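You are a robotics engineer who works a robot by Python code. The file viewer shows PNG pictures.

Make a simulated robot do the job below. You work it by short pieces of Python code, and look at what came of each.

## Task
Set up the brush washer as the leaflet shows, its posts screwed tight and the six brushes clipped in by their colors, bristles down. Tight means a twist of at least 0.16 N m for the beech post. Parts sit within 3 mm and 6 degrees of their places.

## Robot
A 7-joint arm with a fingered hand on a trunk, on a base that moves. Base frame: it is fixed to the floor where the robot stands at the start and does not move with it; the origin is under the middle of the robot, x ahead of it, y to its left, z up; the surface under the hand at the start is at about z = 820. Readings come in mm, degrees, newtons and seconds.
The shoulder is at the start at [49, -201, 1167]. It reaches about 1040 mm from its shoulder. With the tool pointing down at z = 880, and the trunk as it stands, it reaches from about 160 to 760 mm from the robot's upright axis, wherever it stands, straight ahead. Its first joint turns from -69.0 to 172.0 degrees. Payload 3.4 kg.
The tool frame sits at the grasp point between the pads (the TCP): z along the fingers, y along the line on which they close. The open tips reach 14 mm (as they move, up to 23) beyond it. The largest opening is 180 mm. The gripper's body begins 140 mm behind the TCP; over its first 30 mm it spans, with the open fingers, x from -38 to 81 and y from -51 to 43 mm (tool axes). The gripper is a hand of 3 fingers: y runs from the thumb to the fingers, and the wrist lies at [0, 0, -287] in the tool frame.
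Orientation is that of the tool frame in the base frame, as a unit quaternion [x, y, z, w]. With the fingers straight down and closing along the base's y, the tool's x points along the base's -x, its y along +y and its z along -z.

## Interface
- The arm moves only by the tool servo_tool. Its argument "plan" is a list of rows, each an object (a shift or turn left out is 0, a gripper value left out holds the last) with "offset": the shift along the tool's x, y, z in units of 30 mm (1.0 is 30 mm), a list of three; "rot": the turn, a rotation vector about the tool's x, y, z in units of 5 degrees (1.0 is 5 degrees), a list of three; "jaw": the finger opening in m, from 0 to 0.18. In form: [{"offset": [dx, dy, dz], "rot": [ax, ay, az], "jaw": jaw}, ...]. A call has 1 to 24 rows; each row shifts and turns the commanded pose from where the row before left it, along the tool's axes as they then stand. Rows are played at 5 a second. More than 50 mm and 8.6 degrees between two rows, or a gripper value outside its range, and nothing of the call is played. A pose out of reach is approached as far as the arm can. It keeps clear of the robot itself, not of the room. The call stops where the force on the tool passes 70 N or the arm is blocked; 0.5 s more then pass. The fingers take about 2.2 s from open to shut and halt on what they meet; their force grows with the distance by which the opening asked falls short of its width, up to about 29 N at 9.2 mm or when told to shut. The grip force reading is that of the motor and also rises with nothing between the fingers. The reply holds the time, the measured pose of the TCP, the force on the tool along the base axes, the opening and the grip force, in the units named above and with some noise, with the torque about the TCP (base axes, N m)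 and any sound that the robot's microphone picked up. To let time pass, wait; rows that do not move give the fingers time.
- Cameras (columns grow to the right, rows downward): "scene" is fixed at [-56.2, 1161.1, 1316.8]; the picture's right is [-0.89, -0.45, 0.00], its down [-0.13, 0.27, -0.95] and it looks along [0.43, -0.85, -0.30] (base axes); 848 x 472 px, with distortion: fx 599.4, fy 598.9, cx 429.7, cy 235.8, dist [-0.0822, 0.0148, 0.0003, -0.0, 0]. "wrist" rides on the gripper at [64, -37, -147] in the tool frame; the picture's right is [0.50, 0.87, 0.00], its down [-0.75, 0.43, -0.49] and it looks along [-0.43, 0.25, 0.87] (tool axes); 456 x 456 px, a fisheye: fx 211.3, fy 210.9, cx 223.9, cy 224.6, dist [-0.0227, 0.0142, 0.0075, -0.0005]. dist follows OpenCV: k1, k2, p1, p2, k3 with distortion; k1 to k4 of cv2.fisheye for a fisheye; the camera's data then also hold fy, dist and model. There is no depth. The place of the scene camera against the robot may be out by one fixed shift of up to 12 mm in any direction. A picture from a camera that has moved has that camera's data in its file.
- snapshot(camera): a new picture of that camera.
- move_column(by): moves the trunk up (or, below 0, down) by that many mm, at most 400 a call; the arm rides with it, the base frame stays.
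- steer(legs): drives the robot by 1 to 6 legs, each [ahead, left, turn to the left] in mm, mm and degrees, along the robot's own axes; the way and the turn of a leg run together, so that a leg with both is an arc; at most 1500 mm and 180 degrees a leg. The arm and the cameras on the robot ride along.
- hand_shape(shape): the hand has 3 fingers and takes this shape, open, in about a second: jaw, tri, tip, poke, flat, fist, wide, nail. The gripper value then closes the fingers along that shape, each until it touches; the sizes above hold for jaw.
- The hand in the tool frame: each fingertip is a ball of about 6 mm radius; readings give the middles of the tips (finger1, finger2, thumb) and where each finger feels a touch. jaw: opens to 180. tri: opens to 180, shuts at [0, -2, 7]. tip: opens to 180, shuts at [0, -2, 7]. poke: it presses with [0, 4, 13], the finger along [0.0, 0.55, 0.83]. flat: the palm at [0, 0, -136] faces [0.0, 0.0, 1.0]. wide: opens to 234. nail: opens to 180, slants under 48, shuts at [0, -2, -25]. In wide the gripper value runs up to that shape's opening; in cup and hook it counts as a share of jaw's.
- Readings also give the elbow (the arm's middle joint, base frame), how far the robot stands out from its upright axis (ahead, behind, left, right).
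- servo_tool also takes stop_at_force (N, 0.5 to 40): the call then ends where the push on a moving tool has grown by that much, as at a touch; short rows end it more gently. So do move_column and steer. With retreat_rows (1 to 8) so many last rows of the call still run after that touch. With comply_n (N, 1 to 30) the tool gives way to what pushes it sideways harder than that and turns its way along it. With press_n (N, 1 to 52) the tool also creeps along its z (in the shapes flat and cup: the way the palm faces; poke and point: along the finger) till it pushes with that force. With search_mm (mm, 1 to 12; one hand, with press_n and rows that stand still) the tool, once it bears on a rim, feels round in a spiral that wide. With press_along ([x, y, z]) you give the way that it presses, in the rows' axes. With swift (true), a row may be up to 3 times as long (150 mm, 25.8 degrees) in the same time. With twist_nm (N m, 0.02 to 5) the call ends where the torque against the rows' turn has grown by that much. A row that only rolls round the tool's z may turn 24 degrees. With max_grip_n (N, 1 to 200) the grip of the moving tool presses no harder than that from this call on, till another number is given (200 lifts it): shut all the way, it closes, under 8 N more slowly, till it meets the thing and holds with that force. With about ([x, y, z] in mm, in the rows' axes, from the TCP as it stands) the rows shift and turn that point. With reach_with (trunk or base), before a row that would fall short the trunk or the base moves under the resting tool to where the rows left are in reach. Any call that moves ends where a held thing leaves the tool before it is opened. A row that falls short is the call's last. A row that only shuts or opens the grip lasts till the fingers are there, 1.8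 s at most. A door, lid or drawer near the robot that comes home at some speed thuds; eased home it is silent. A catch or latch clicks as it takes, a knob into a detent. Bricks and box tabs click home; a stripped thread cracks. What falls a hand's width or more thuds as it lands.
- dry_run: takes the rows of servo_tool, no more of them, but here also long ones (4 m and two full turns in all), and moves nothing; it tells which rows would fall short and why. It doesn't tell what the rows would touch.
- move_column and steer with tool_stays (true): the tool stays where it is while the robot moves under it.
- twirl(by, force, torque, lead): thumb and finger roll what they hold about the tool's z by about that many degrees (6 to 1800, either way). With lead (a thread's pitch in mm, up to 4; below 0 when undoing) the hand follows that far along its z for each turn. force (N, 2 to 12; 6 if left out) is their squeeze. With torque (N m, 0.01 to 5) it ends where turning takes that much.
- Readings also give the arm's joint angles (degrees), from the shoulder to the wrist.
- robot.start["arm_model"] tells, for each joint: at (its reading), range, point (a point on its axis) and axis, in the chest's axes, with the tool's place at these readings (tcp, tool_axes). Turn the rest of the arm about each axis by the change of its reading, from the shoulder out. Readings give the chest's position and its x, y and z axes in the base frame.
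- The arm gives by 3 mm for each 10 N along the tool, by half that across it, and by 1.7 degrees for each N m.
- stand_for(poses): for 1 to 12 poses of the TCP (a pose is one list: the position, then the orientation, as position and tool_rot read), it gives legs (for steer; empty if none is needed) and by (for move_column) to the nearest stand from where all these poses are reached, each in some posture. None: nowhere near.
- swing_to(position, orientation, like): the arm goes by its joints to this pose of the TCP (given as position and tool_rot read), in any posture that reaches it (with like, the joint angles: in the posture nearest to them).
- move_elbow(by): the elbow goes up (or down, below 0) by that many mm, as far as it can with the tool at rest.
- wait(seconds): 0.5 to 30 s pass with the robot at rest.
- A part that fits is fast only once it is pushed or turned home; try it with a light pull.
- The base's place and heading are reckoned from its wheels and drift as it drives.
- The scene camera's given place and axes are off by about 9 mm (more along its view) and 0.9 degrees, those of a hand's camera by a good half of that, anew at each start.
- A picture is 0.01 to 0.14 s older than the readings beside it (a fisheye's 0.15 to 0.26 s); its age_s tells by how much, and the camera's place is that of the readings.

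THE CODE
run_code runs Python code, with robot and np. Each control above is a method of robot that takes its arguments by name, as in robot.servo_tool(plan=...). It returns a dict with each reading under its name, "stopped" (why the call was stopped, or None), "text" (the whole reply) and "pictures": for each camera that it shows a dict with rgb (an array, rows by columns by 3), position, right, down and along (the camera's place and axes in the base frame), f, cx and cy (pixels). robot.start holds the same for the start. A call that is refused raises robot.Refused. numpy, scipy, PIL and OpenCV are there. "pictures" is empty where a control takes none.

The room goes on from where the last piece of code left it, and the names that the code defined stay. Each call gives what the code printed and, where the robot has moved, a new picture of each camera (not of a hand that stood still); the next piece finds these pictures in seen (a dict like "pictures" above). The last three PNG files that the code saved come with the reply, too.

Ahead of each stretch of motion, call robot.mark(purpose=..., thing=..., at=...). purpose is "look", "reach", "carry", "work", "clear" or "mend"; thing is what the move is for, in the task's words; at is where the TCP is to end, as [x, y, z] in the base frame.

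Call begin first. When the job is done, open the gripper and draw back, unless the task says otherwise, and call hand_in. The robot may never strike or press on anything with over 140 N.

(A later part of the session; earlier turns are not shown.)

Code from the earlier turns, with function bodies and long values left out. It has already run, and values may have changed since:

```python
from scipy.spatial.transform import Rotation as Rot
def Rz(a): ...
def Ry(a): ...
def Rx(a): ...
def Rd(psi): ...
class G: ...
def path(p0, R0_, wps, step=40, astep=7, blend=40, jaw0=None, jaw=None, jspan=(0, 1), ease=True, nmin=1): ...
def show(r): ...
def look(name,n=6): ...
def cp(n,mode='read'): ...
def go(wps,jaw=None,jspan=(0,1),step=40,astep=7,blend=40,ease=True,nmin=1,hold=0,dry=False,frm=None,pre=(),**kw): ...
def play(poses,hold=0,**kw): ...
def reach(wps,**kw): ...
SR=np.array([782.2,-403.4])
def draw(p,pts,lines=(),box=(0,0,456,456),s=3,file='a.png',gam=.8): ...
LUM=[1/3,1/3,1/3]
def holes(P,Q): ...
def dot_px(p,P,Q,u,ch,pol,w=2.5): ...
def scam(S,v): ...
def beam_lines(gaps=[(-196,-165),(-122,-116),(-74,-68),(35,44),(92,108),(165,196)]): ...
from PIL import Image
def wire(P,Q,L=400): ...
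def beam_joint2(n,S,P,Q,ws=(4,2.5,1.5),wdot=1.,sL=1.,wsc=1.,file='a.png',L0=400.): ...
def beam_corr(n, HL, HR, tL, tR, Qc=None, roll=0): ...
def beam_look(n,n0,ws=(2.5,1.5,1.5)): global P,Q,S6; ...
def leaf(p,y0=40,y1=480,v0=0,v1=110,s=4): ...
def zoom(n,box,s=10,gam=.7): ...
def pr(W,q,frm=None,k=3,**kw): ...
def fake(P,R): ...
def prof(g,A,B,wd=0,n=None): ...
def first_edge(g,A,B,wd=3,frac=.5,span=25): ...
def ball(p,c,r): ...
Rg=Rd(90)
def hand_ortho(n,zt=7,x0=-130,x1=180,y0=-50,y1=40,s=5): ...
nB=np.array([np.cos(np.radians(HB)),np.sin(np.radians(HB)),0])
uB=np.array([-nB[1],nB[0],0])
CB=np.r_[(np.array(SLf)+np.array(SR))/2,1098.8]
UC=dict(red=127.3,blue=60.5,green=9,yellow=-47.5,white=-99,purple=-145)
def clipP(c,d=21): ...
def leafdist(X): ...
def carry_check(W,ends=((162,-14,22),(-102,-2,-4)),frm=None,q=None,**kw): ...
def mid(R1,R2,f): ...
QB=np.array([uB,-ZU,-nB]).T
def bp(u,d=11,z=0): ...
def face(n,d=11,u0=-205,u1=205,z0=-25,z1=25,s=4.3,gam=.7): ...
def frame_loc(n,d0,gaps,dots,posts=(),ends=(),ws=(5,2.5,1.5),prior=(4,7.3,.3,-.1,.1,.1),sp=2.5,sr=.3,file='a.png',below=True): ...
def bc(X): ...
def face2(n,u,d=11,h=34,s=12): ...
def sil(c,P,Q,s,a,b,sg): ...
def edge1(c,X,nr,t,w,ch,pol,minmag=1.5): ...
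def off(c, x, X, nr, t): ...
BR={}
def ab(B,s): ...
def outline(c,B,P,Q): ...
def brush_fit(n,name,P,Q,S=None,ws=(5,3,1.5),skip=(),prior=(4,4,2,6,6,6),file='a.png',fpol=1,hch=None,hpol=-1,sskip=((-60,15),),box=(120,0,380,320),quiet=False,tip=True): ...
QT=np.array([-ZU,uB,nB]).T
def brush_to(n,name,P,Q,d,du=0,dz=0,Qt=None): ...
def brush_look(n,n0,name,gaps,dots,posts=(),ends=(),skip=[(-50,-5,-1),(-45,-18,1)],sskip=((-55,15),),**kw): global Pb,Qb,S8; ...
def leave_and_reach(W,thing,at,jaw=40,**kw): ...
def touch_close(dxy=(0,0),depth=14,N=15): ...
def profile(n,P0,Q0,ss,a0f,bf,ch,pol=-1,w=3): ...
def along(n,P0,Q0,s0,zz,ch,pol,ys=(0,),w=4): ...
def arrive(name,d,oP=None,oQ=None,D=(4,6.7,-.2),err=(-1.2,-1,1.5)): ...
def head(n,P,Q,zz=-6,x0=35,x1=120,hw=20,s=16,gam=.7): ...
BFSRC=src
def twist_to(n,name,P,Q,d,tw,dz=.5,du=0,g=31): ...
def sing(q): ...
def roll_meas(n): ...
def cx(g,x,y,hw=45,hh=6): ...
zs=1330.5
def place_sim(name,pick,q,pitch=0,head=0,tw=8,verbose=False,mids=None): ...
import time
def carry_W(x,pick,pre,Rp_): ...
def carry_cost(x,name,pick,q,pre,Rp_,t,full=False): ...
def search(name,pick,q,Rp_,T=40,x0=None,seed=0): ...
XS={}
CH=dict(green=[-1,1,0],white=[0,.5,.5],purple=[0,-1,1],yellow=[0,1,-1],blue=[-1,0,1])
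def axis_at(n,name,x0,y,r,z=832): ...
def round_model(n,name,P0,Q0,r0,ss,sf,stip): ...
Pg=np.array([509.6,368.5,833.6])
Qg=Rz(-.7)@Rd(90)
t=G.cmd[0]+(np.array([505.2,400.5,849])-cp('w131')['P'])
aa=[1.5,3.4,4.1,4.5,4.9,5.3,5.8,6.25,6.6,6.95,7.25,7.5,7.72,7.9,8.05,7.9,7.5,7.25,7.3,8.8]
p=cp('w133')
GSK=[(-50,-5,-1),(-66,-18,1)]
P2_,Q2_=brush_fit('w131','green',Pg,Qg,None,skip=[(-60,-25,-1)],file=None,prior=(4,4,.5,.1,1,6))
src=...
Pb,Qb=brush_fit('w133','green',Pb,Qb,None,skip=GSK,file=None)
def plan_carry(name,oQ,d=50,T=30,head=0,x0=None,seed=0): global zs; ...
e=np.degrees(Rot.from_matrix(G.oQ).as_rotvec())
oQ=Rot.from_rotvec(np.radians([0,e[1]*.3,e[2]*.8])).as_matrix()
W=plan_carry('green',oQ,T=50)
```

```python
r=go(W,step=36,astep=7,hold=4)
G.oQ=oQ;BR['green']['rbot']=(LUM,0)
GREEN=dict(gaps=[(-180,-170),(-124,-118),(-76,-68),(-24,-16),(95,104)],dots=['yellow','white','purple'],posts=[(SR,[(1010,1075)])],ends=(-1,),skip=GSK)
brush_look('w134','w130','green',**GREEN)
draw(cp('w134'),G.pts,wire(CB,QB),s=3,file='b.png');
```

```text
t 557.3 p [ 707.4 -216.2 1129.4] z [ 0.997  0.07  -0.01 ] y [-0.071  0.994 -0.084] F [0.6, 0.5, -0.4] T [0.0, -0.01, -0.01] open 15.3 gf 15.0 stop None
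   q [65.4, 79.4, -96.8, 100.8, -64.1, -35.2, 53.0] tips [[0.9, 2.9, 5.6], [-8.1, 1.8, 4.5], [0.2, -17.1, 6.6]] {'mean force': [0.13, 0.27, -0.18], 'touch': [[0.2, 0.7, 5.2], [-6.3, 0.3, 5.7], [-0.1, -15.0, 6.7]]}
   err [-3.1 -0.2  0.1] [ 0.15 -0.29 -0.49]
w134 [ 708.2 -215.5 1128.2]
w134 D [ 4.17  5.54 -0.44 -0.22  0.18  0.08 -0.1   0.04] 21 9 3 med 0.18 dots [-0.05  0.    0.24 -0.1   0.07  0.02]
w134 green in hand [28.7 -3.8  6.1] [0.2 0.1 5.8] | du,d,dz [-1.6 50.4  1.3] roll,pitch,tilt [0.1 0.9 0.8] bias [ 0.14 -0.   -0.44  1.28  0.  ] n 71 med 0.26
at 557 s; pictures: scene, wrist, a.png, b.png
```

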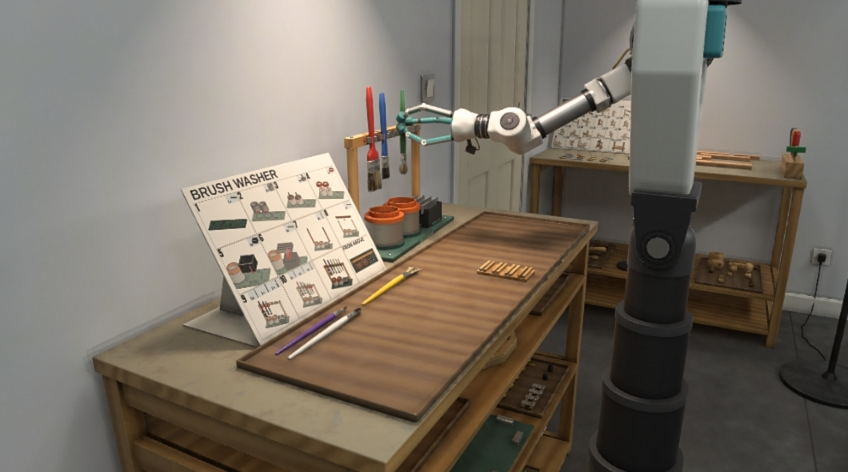

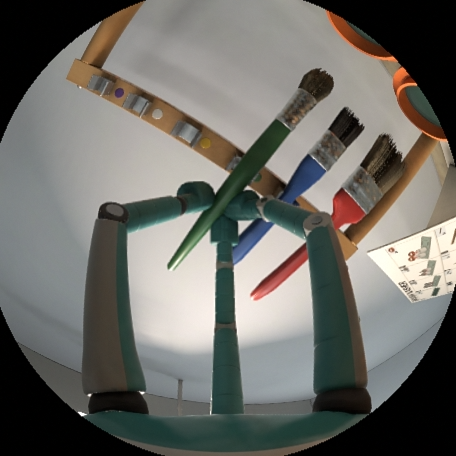

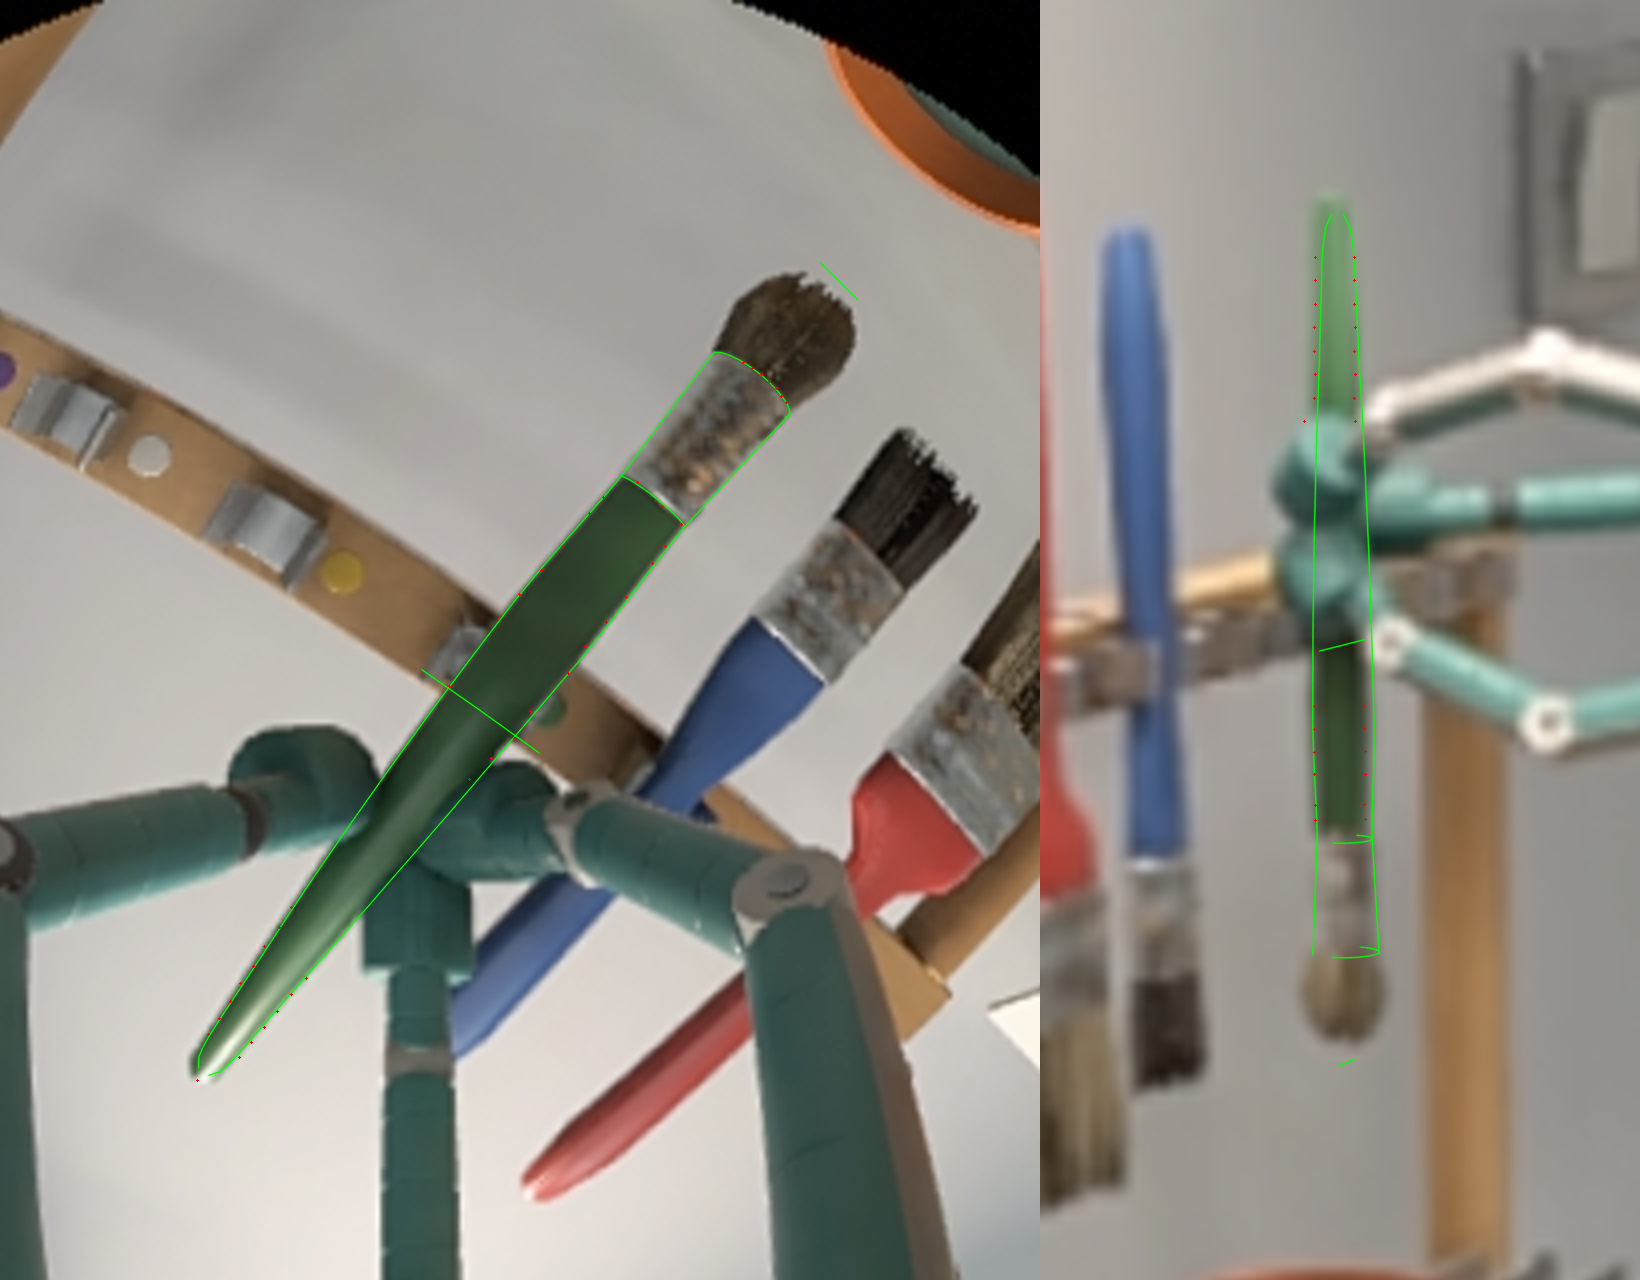

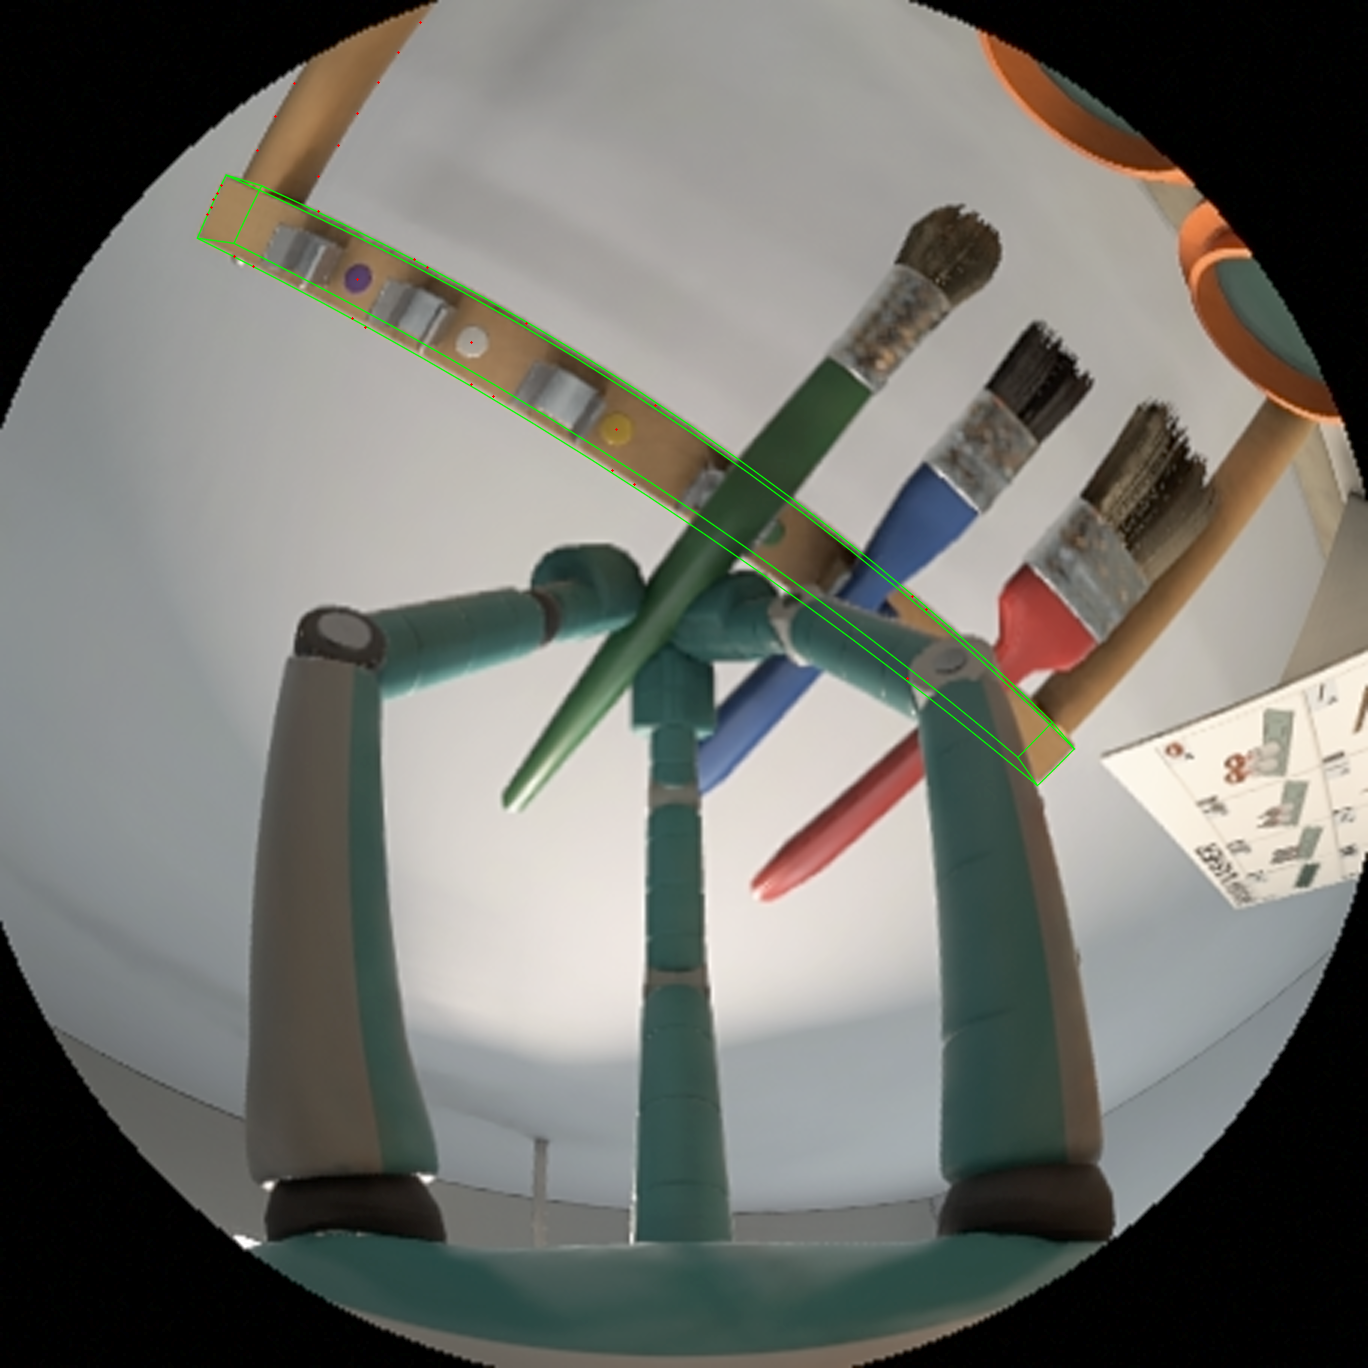

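```python
def noroll(Q):
    e=Rot.from_matrix(QT.T@Q).as_rotvec();return QT@Rx(np.degrees(e[0]))
t,R=brush_to('w134','green',Pb,Qb,36,dz=1.5,Qt=noroll(Qb)@Ry(-1));print(t-G.cmd[0])
robot.mark(purpose='work',thing='green brush',at=[float(x) for x in t+nB*14])
poses=path(*G.cmd,[(t,R)],step=5,ease=False)+path(t,R,[(t+nB*14.5,R)],step=3,ease=False)
r=play(poses,hold=2,stop_at_force=3)
GREEN['skip']=GSK+[(-12,12)]
brush_look('w135','w134','green',**GREEN)
```

```text
[13.2657642   2.98450348 -0.11163879]
t 559.5 p [ 735.2 -212.3 1129.9] z [0.997 0.073 0.022] y [-0.071  0.993 -0.095] F [-1.5, -0.3, -0.8] T [0.0, 0.01, 0.03] open 15.8 gf 15.1 stop None
   q [65.2, 75.2, -95.7, 95.6, -66.0, -35.4, 54.6] tips [[0.9, 2.9, 5.6], [-8.1, 1.8, 4.5], [0.2, -17.1, 6.6]] {'mean force': [-0.99, -0.67, 0.07], 'touch': [[-1.0, 0.2, 5.6], [-5.2, -0.1, 5.6], [0.1, -13.9, 5.5]]}
   err [-3.  -0.3  0.7] [ 0.29 -0.22 -0.31]
w135 [ 735.7 -211.7 1128.5]
w135 D [ 4.01  5.96 -0.02 -0.07  0.11 -0.03  0.05  0.13] 20 3 3 med 0.12 dots [-0.01 -0.33  0.23 -0.57  0.06  0.03]
w135 green in hand [28.4 -3.6  3.8] [0.5 4.  6.5] | du,d,dz [ 0.6 24.   2.6] roll,pitch,tilt [0.6 2.8 0.9] bias [ 0.13  0.   -0.9   0.88  0.  ] n 65 med 0.19
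at 560 s; pictures: scene, wrist, a.png
```

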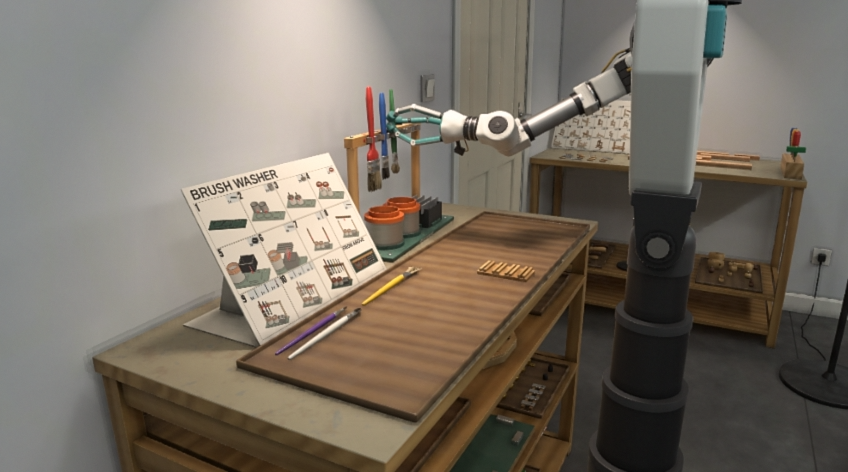

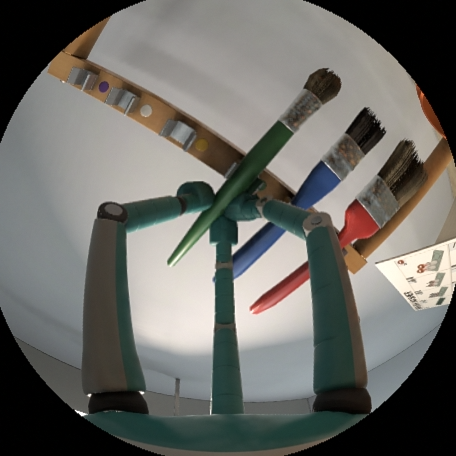

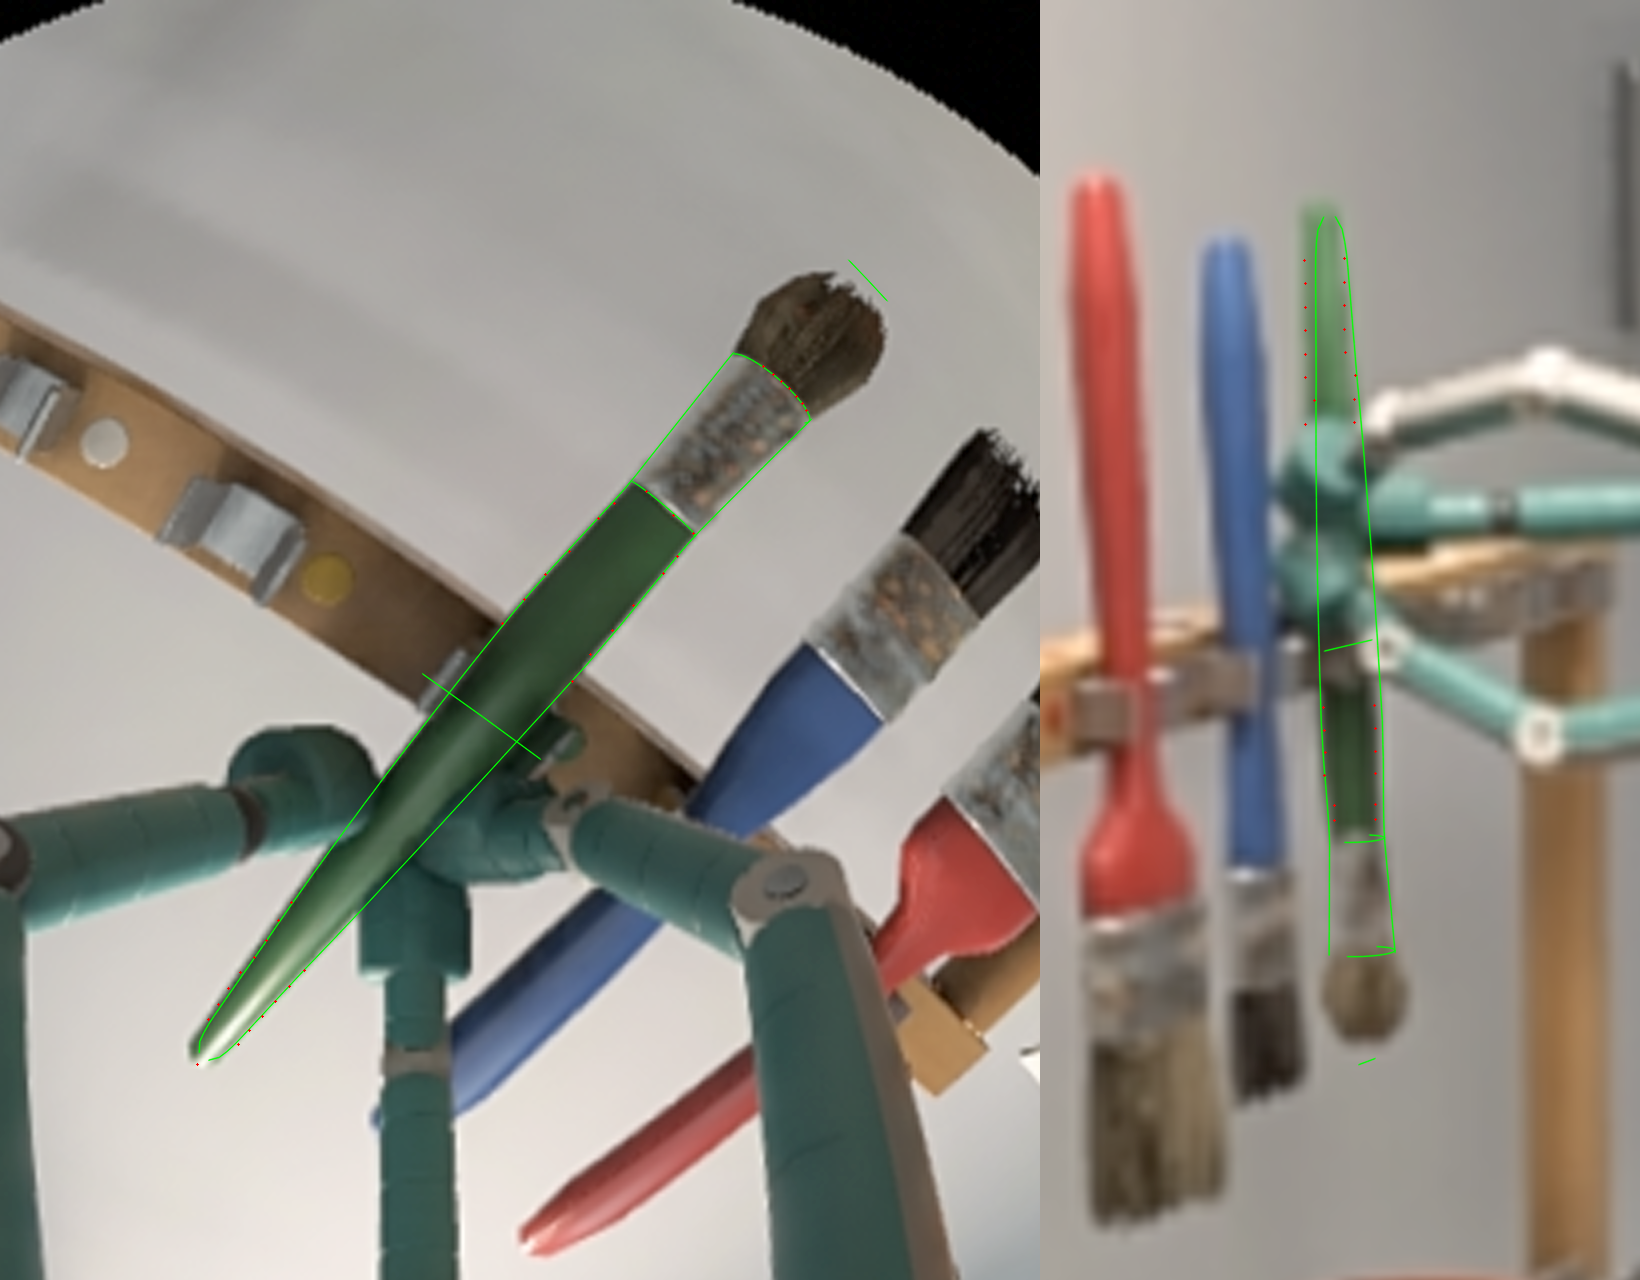

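```python
def twist_to(n,name,P,Q,d,tw,dz=.5,du=0,g=31,Qt=None):
    t,R=brush_to(n,name,P,Q,d,du=du,dz=dz,Qt=Qt)
    Gp=t+R@(G.oP-G.oQ[:,0]*g);dR=Rot.from_rotvec(-uB*np.radians(tw)).as_matrix()
    return Gp+dR@(t-Gp),dR@R
t,R=twist_to('w135','green',Pb,Qb,23.5,4.5,dz=1.3,g=29,Qt=noroll(Qb));print(t-G.cmd[0],R[:,2])
assert reach([(t,R)])
def press_steps(t,R,n=5,**kw):
    ps=path(*G.cmd,[(t,R)],step=100,astep=100,ease=False,nmin=n)
    r=play(ps,hold=1,stop_at_force=4);return r
r=press_steps(t,R)
brush_look('w136','w135','green',**GREEN)
```

```text
[-0.66372529 -0.1950682  -2.09138723] [0.98632829 0.07863752 0.14481935]
t 561.0 p [ 733.8 -212.6 1126.8] z [0.986 0.073 0.148] y [-0.056  0.992 -0.115] F [-1.9, -1.3, 0.2] T [-0.01, 0.02, -0.01] open 16.1 gf 15.6 stop None
   q [62.2, 72.5, -95.5, 91.2, -74.8, -43.9, 61.3] tips [[-1.2, 2.7, 5.4], [-8.1, 1.8, 4.5], [0.2, -17.1, 6.6]] {'touch': [[-0.2, -0.2, 5.1], [-5.8, -0.1, 5.1], [0.2, -13.9, 6.8]]}
   err [-3.8 -0.4 -0.3] [ 0.05 -0.2  -0.31]
w136 [ 734.9 -211.6 1126.9]
w136 D [ 3.39  5.96 -0.26  0.18  0.13  0.04 -0.06  0.11] 17 2 3 med 0.09 dots [-0.02 -0.64  0.14 -0.55  0.03 -0.  ]
w136 green in hand [28.5 -3.   2.8] [0.3 7.3 7.4] | du,d,dz [ 0.9 23.3  0.6] roll,pitch,tilt [ 0.5 -1.   1. ] bias [ 0.08 -0.   -0.11  1.22  0.  ] n 65 med 0.24
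at 561 s; pictures: scene, wrist, a.png
```

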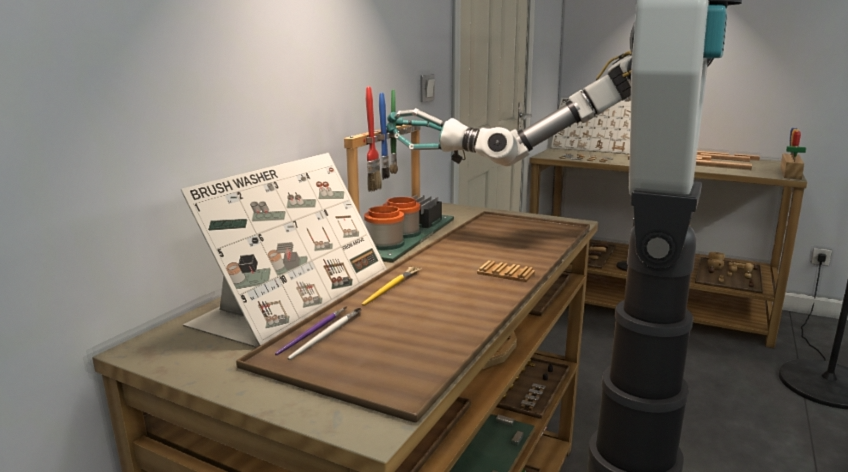

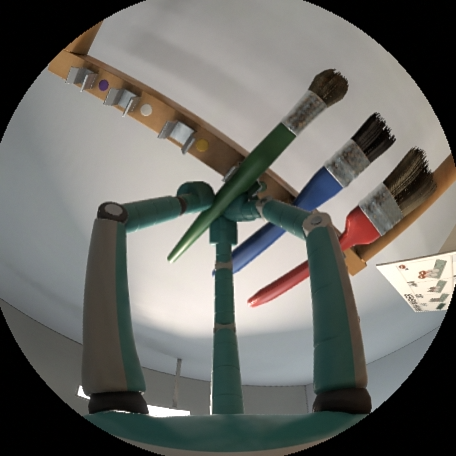

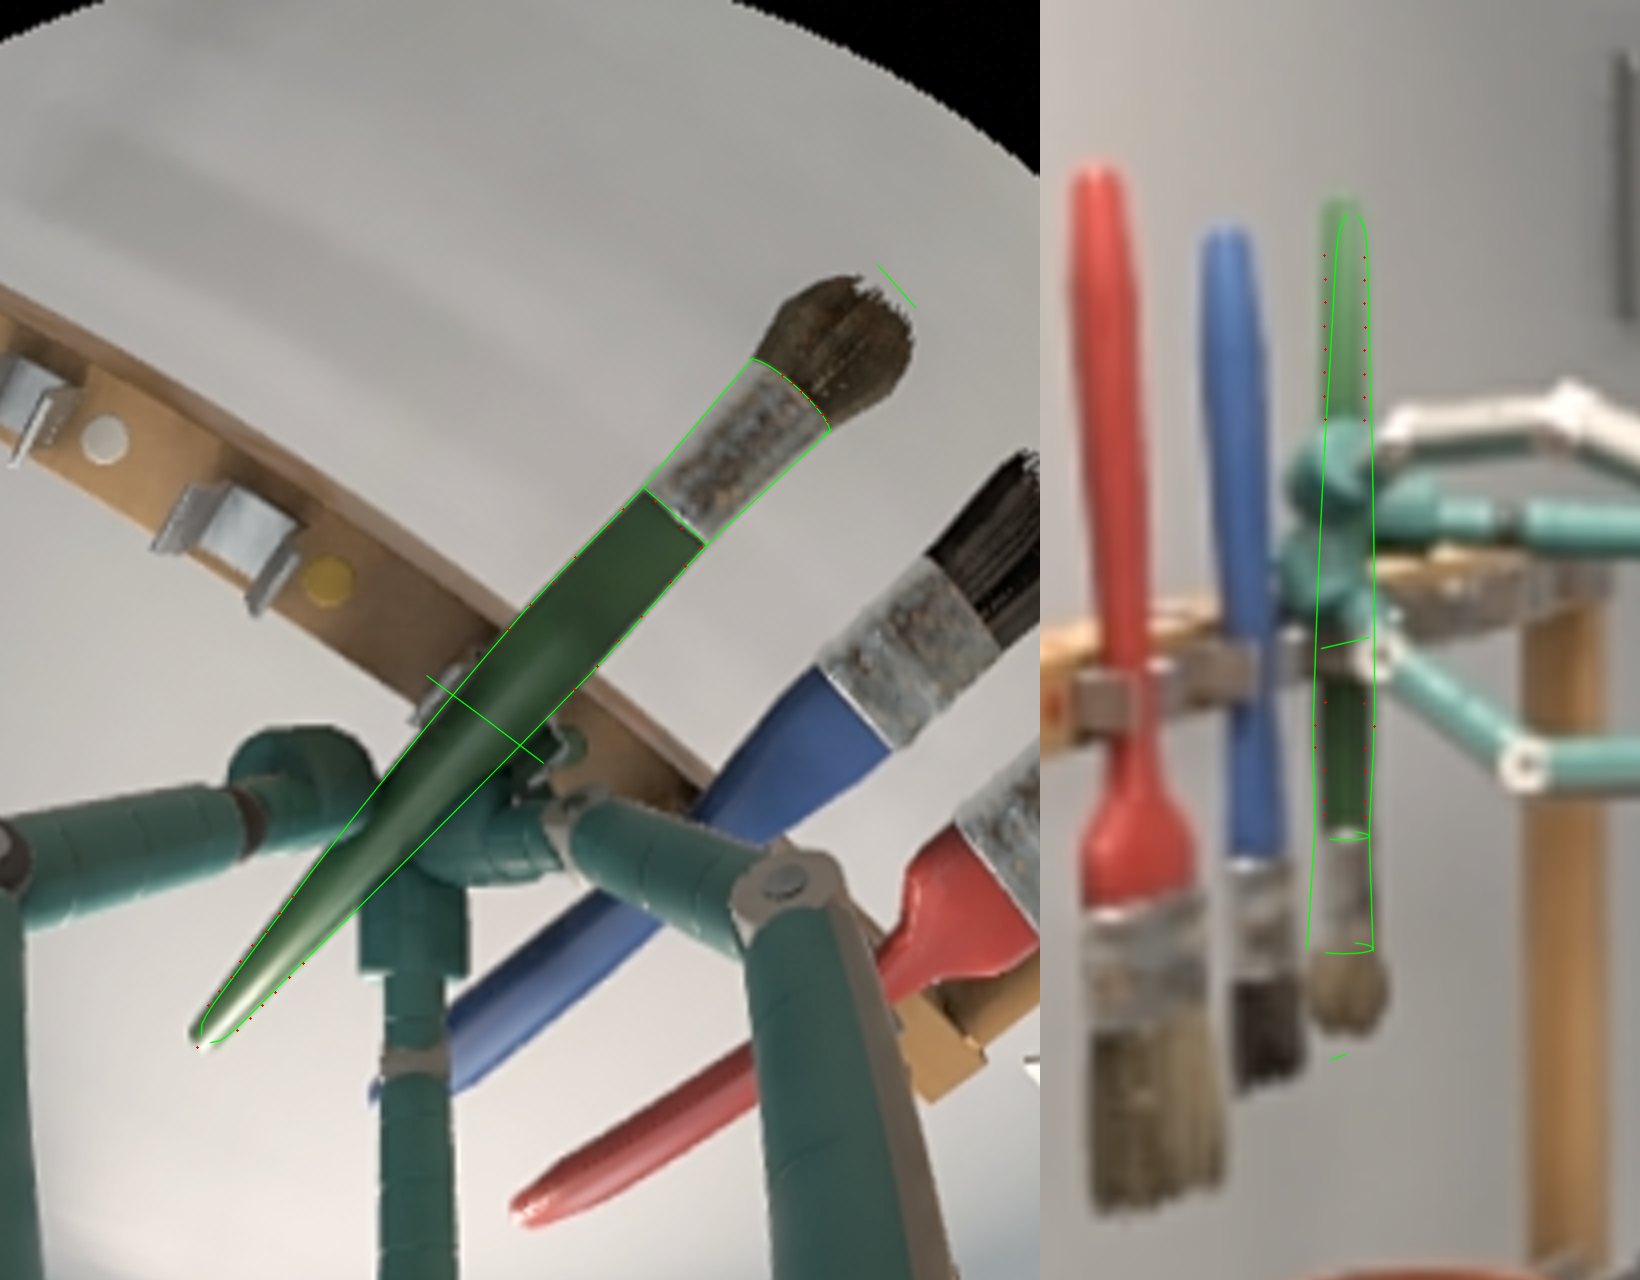

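```python
t,R=twist_to('w136','green',Pb,Qb,22.0,2.5,dz=1.2,g=29,Qt=Qb);print(t-G.cmd[0],R[:,2])
r=press_steps(t,R,n=4)
if 'heard' not in r: r2=robot.wait(.5);print(r2['force'],r2.get('heard'))
brush_look('w137','w136','green',**GREEN)
```

```text
[ 1.40512208 -0.80416154  0.34030451] [0.97908831 0.07811728 0.18783975]
t 562.1 p [ 735.9 -211.8 1127.7] z [0.979 0.077 0.189] y [-0.055  0.992 -0.115] F [-2.3, 0.0, -1.5] T [0.02, 0.09, -0.02] open 15.9 gf 15.2 stop None
   q [61.4, 71.3, -95.4, 89.2, -76.9, -46.5, 63.4] tips [[-1.2, 2.7, 5.4], [-8.7, 1.9, 5.6], [0.0, -17.1, 6.6]] {'touch': [[-0.1, 0.2, 6.4], [-6.7, -0.4, 4.2], [-0.1, -13.6, 5.8]]}
   err [-3.1  1.2  0.2] [ 0.01 -0.05 -0.09]
Traceback (most recent call last):
  File "code248", line 3, in <module>
    if 'heard' not in r: r2=robot.wait(.5);print(r2['force'],r2.get('heard'))
                            ~~~~~~~~~~^^^^
TypeError: Robot.__getattr__.<locals>.call() takes 0 positional arguments but 1 was given
at 562 s; pictures: scene, wrist
```

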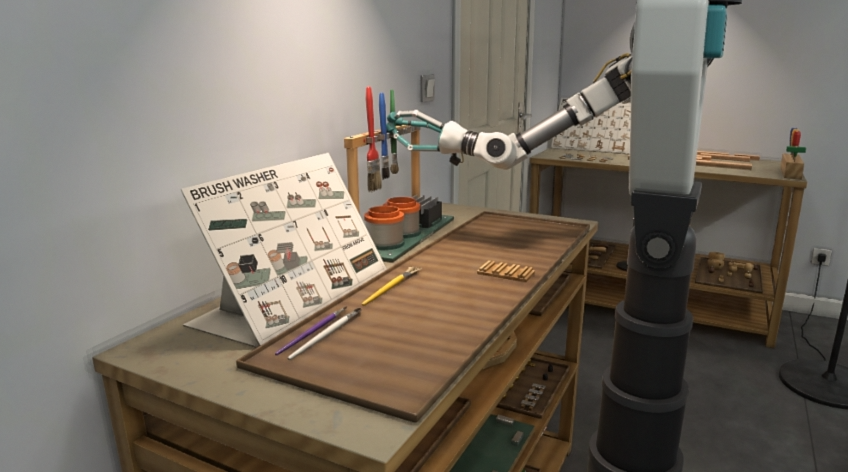

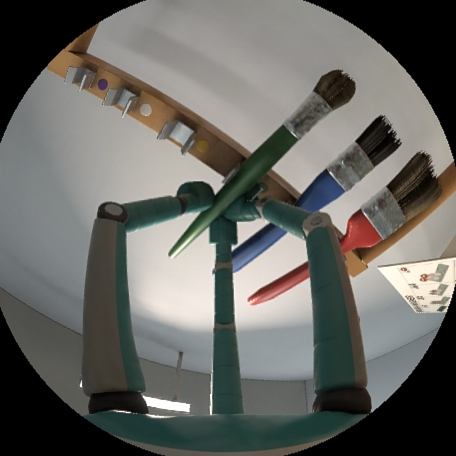

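```python
r2=robot.wait(seconds=.5);show(r2)
brush_look('w137','w136','green',**GREEN)
Image.fromarray(np.hstack([zoom(n,(205,145,290,230),s=10,gam=.55) for n in('w135','w137')])).save('b.png')
```

```text
t 562.6 p [ 735.9 -212.1 1127.7] z [0.979 0.072 0.189] y [-0.051  0.992 -0.113] F [-2.3, -0.4, -0.7] T [0.01, 0.06, -0.03] open 15.9 gf 15.1 stop None
   q [61.4, 71.3, -95.4, 89.2, -77.0, -46.6, 63.4] tips [[-1.2, 2.7, 5.4], [-8.7, 1.9, 5.6], [0.0, -17.1, 6.6]] {'mean force': [-2.17, 0.28, -1.29], 'touch': [[0.2, -0.9, 5.3], [-7.1, 1.1, 5.5], [-0.1, -13.5, 5.5]]}
w137 [ 736.2 -213.  1126.1]
w137 D [ 4.04  5.11  0.25 -0.06  0.08  0.06  0.03  0.07] 15 2 3 med 0.11 dots [ 0.82 -0.06  0.92 -0.39  0.55  0.01]
w137 green in hand [27.6 -3.  -0.9] [-0.  12.5  8. ] | du,d,dz [-0.6 23.7  1.7] roll,pitch,tilt [0.4 1.7 1.4] bias [0.13 0.   0.19 1.75 0.  ] n 64 med 0.15
at 563 s; pictures: scene, wrist, a.png, b.png
```

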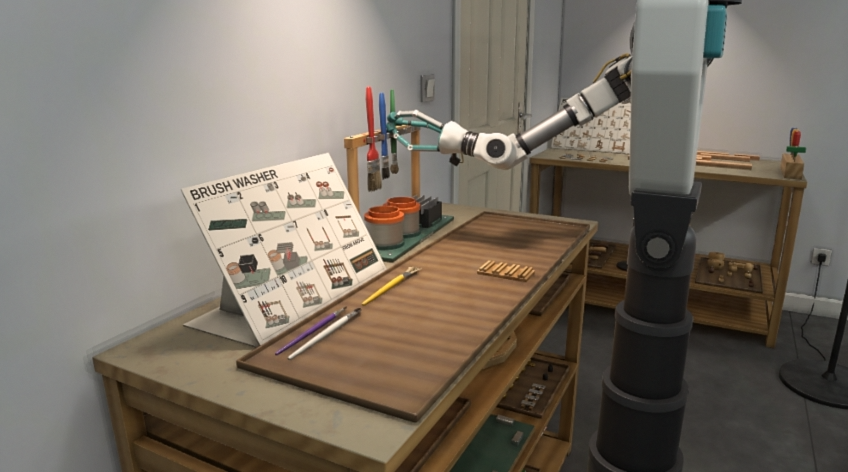

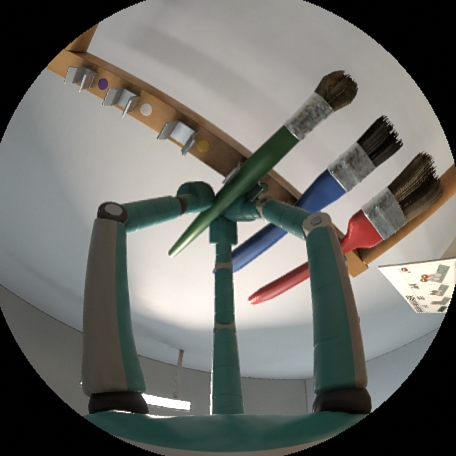

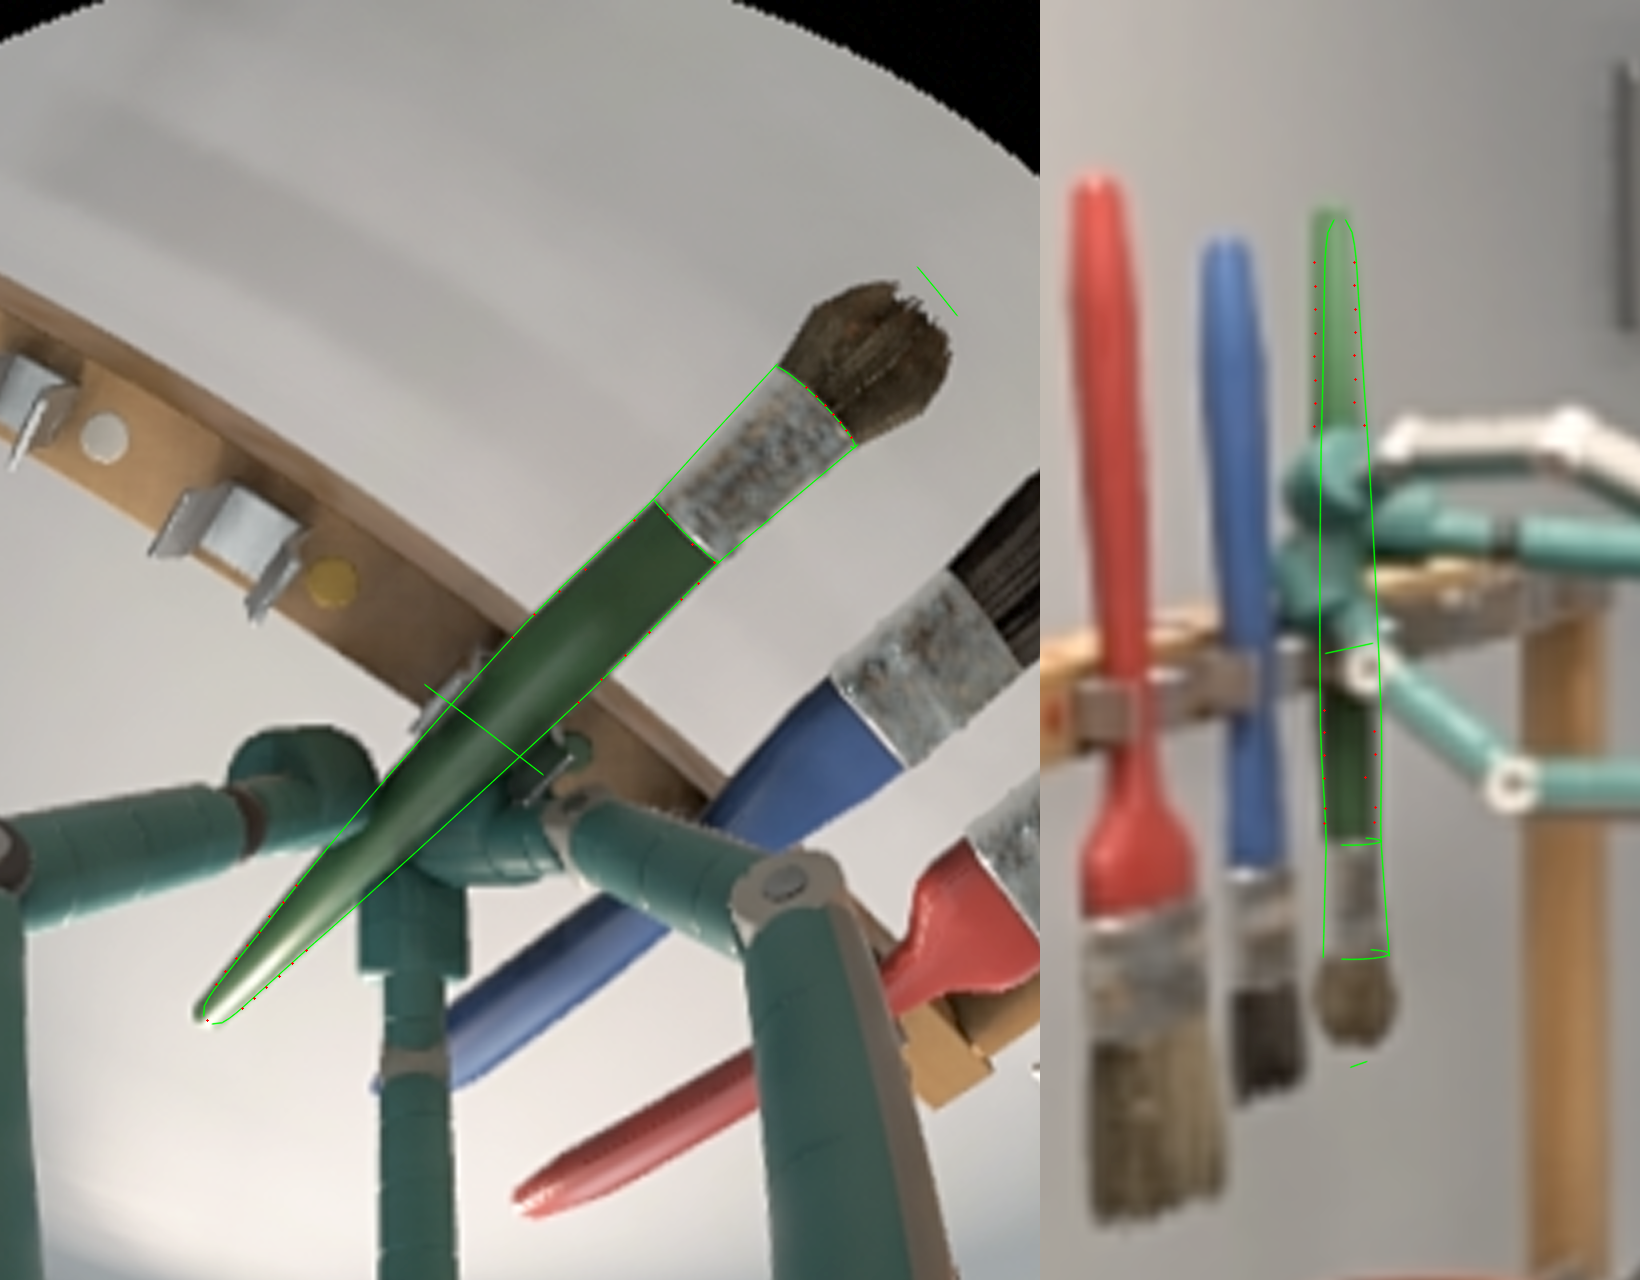

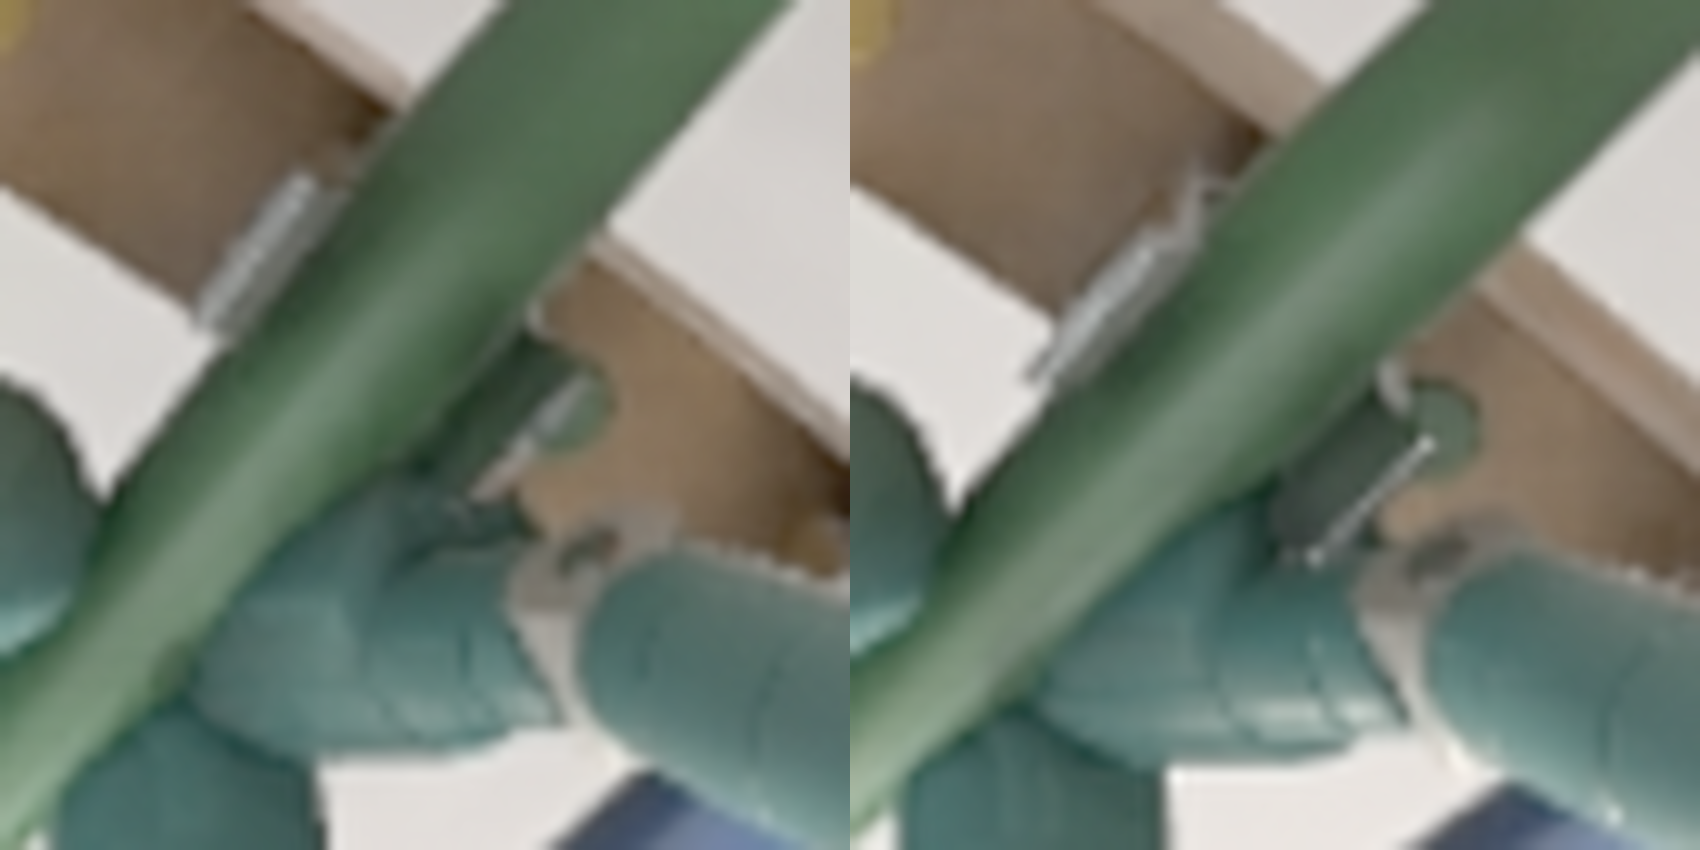

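```python
t,R=twist_to('w137','green',Pb,Qb,23.2,4,dz=1.2,du=-.3,g=28,Qt=Qb);print(t-G.cmd[0],R[:,2])
r=press_steps(t,R,n=4)
if 'heard' not in r: r2=robot.wait(seconds=.5);show(r2)
brush_look('w138','w137','green',**GREEN)
```

```text
[ 0.60202093  0.32230412 -0.8236078 ] [0.96363261 0.07700669 0.25589484]
t 563.9 p [ 736.1 -212.2 1127.5] z [0.964 0.068 0.256] y [-0.041  0.993 -0.109] F [-1.7, -0.3, -0.8] T [-0.01, 0.07, -0.03] open 15.3 gf 15.6 stop None
   q [62.1, 69.2, -98.0, 86.3, -79.0, -52.1, 66.1] tips [[-1.2, 2.7, 5.4], [-8.5, 1.9, 5.4], [0.0, -17.1, 6.6]] {'touch': [[0.0, 0.8, 5.5], [-7.1, 0.0, 6.3], [-0.6, -13.9, 5.6]]}
   err [-3.5  0.5  0.9] [ 0.23  0.   -0.47]
t 564.4 p [ 736.1 -212.1 1127.5] z [0.964 0.068 0.257] y [-0.041  0.993 -0.109] F [-3.4, -0.1, -0.4] T [0.01, 0.06, -0.03] open 15.3 gf 14.8 stop None
   q [62.0, 69.2, -97.9, 86.3, -79.0, -52.2, 66.1] tips [[-1.2, 2.7, 5.4], [-9.4, 1.5, 4.9], [0.0, -17.1, 6.6]] {'mean force': [-2.72, -0.1, -0.62], 'touch': [[0.2, 1.2, 5.2], [-6.3, 0.3, 6.5], [-0.2, -14.2, 5.9]]}
w138 [ 736.6 -214.1 1126.3]
w138 D [ 4.06  5.12  0.19 -0.04  0.07  0.1  -0.03  0.02] 13 1 3 med 0.08 dots [ 1.36 -0.02  1.28 -0.15  0.76  0.01]
w138 green in hand [27.4 -2.4 -1.9] [-0.3 17.   7.9] | du,d,dz [-0.5 22.5  1.8] roll,pitch,tilt [0.4 2.1 1.5] bias [ 0.18  0.   -0.06  0.45  0.  ] n 63 med 0.2
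at 564 s; pictures: scene, wrist, a.png
```

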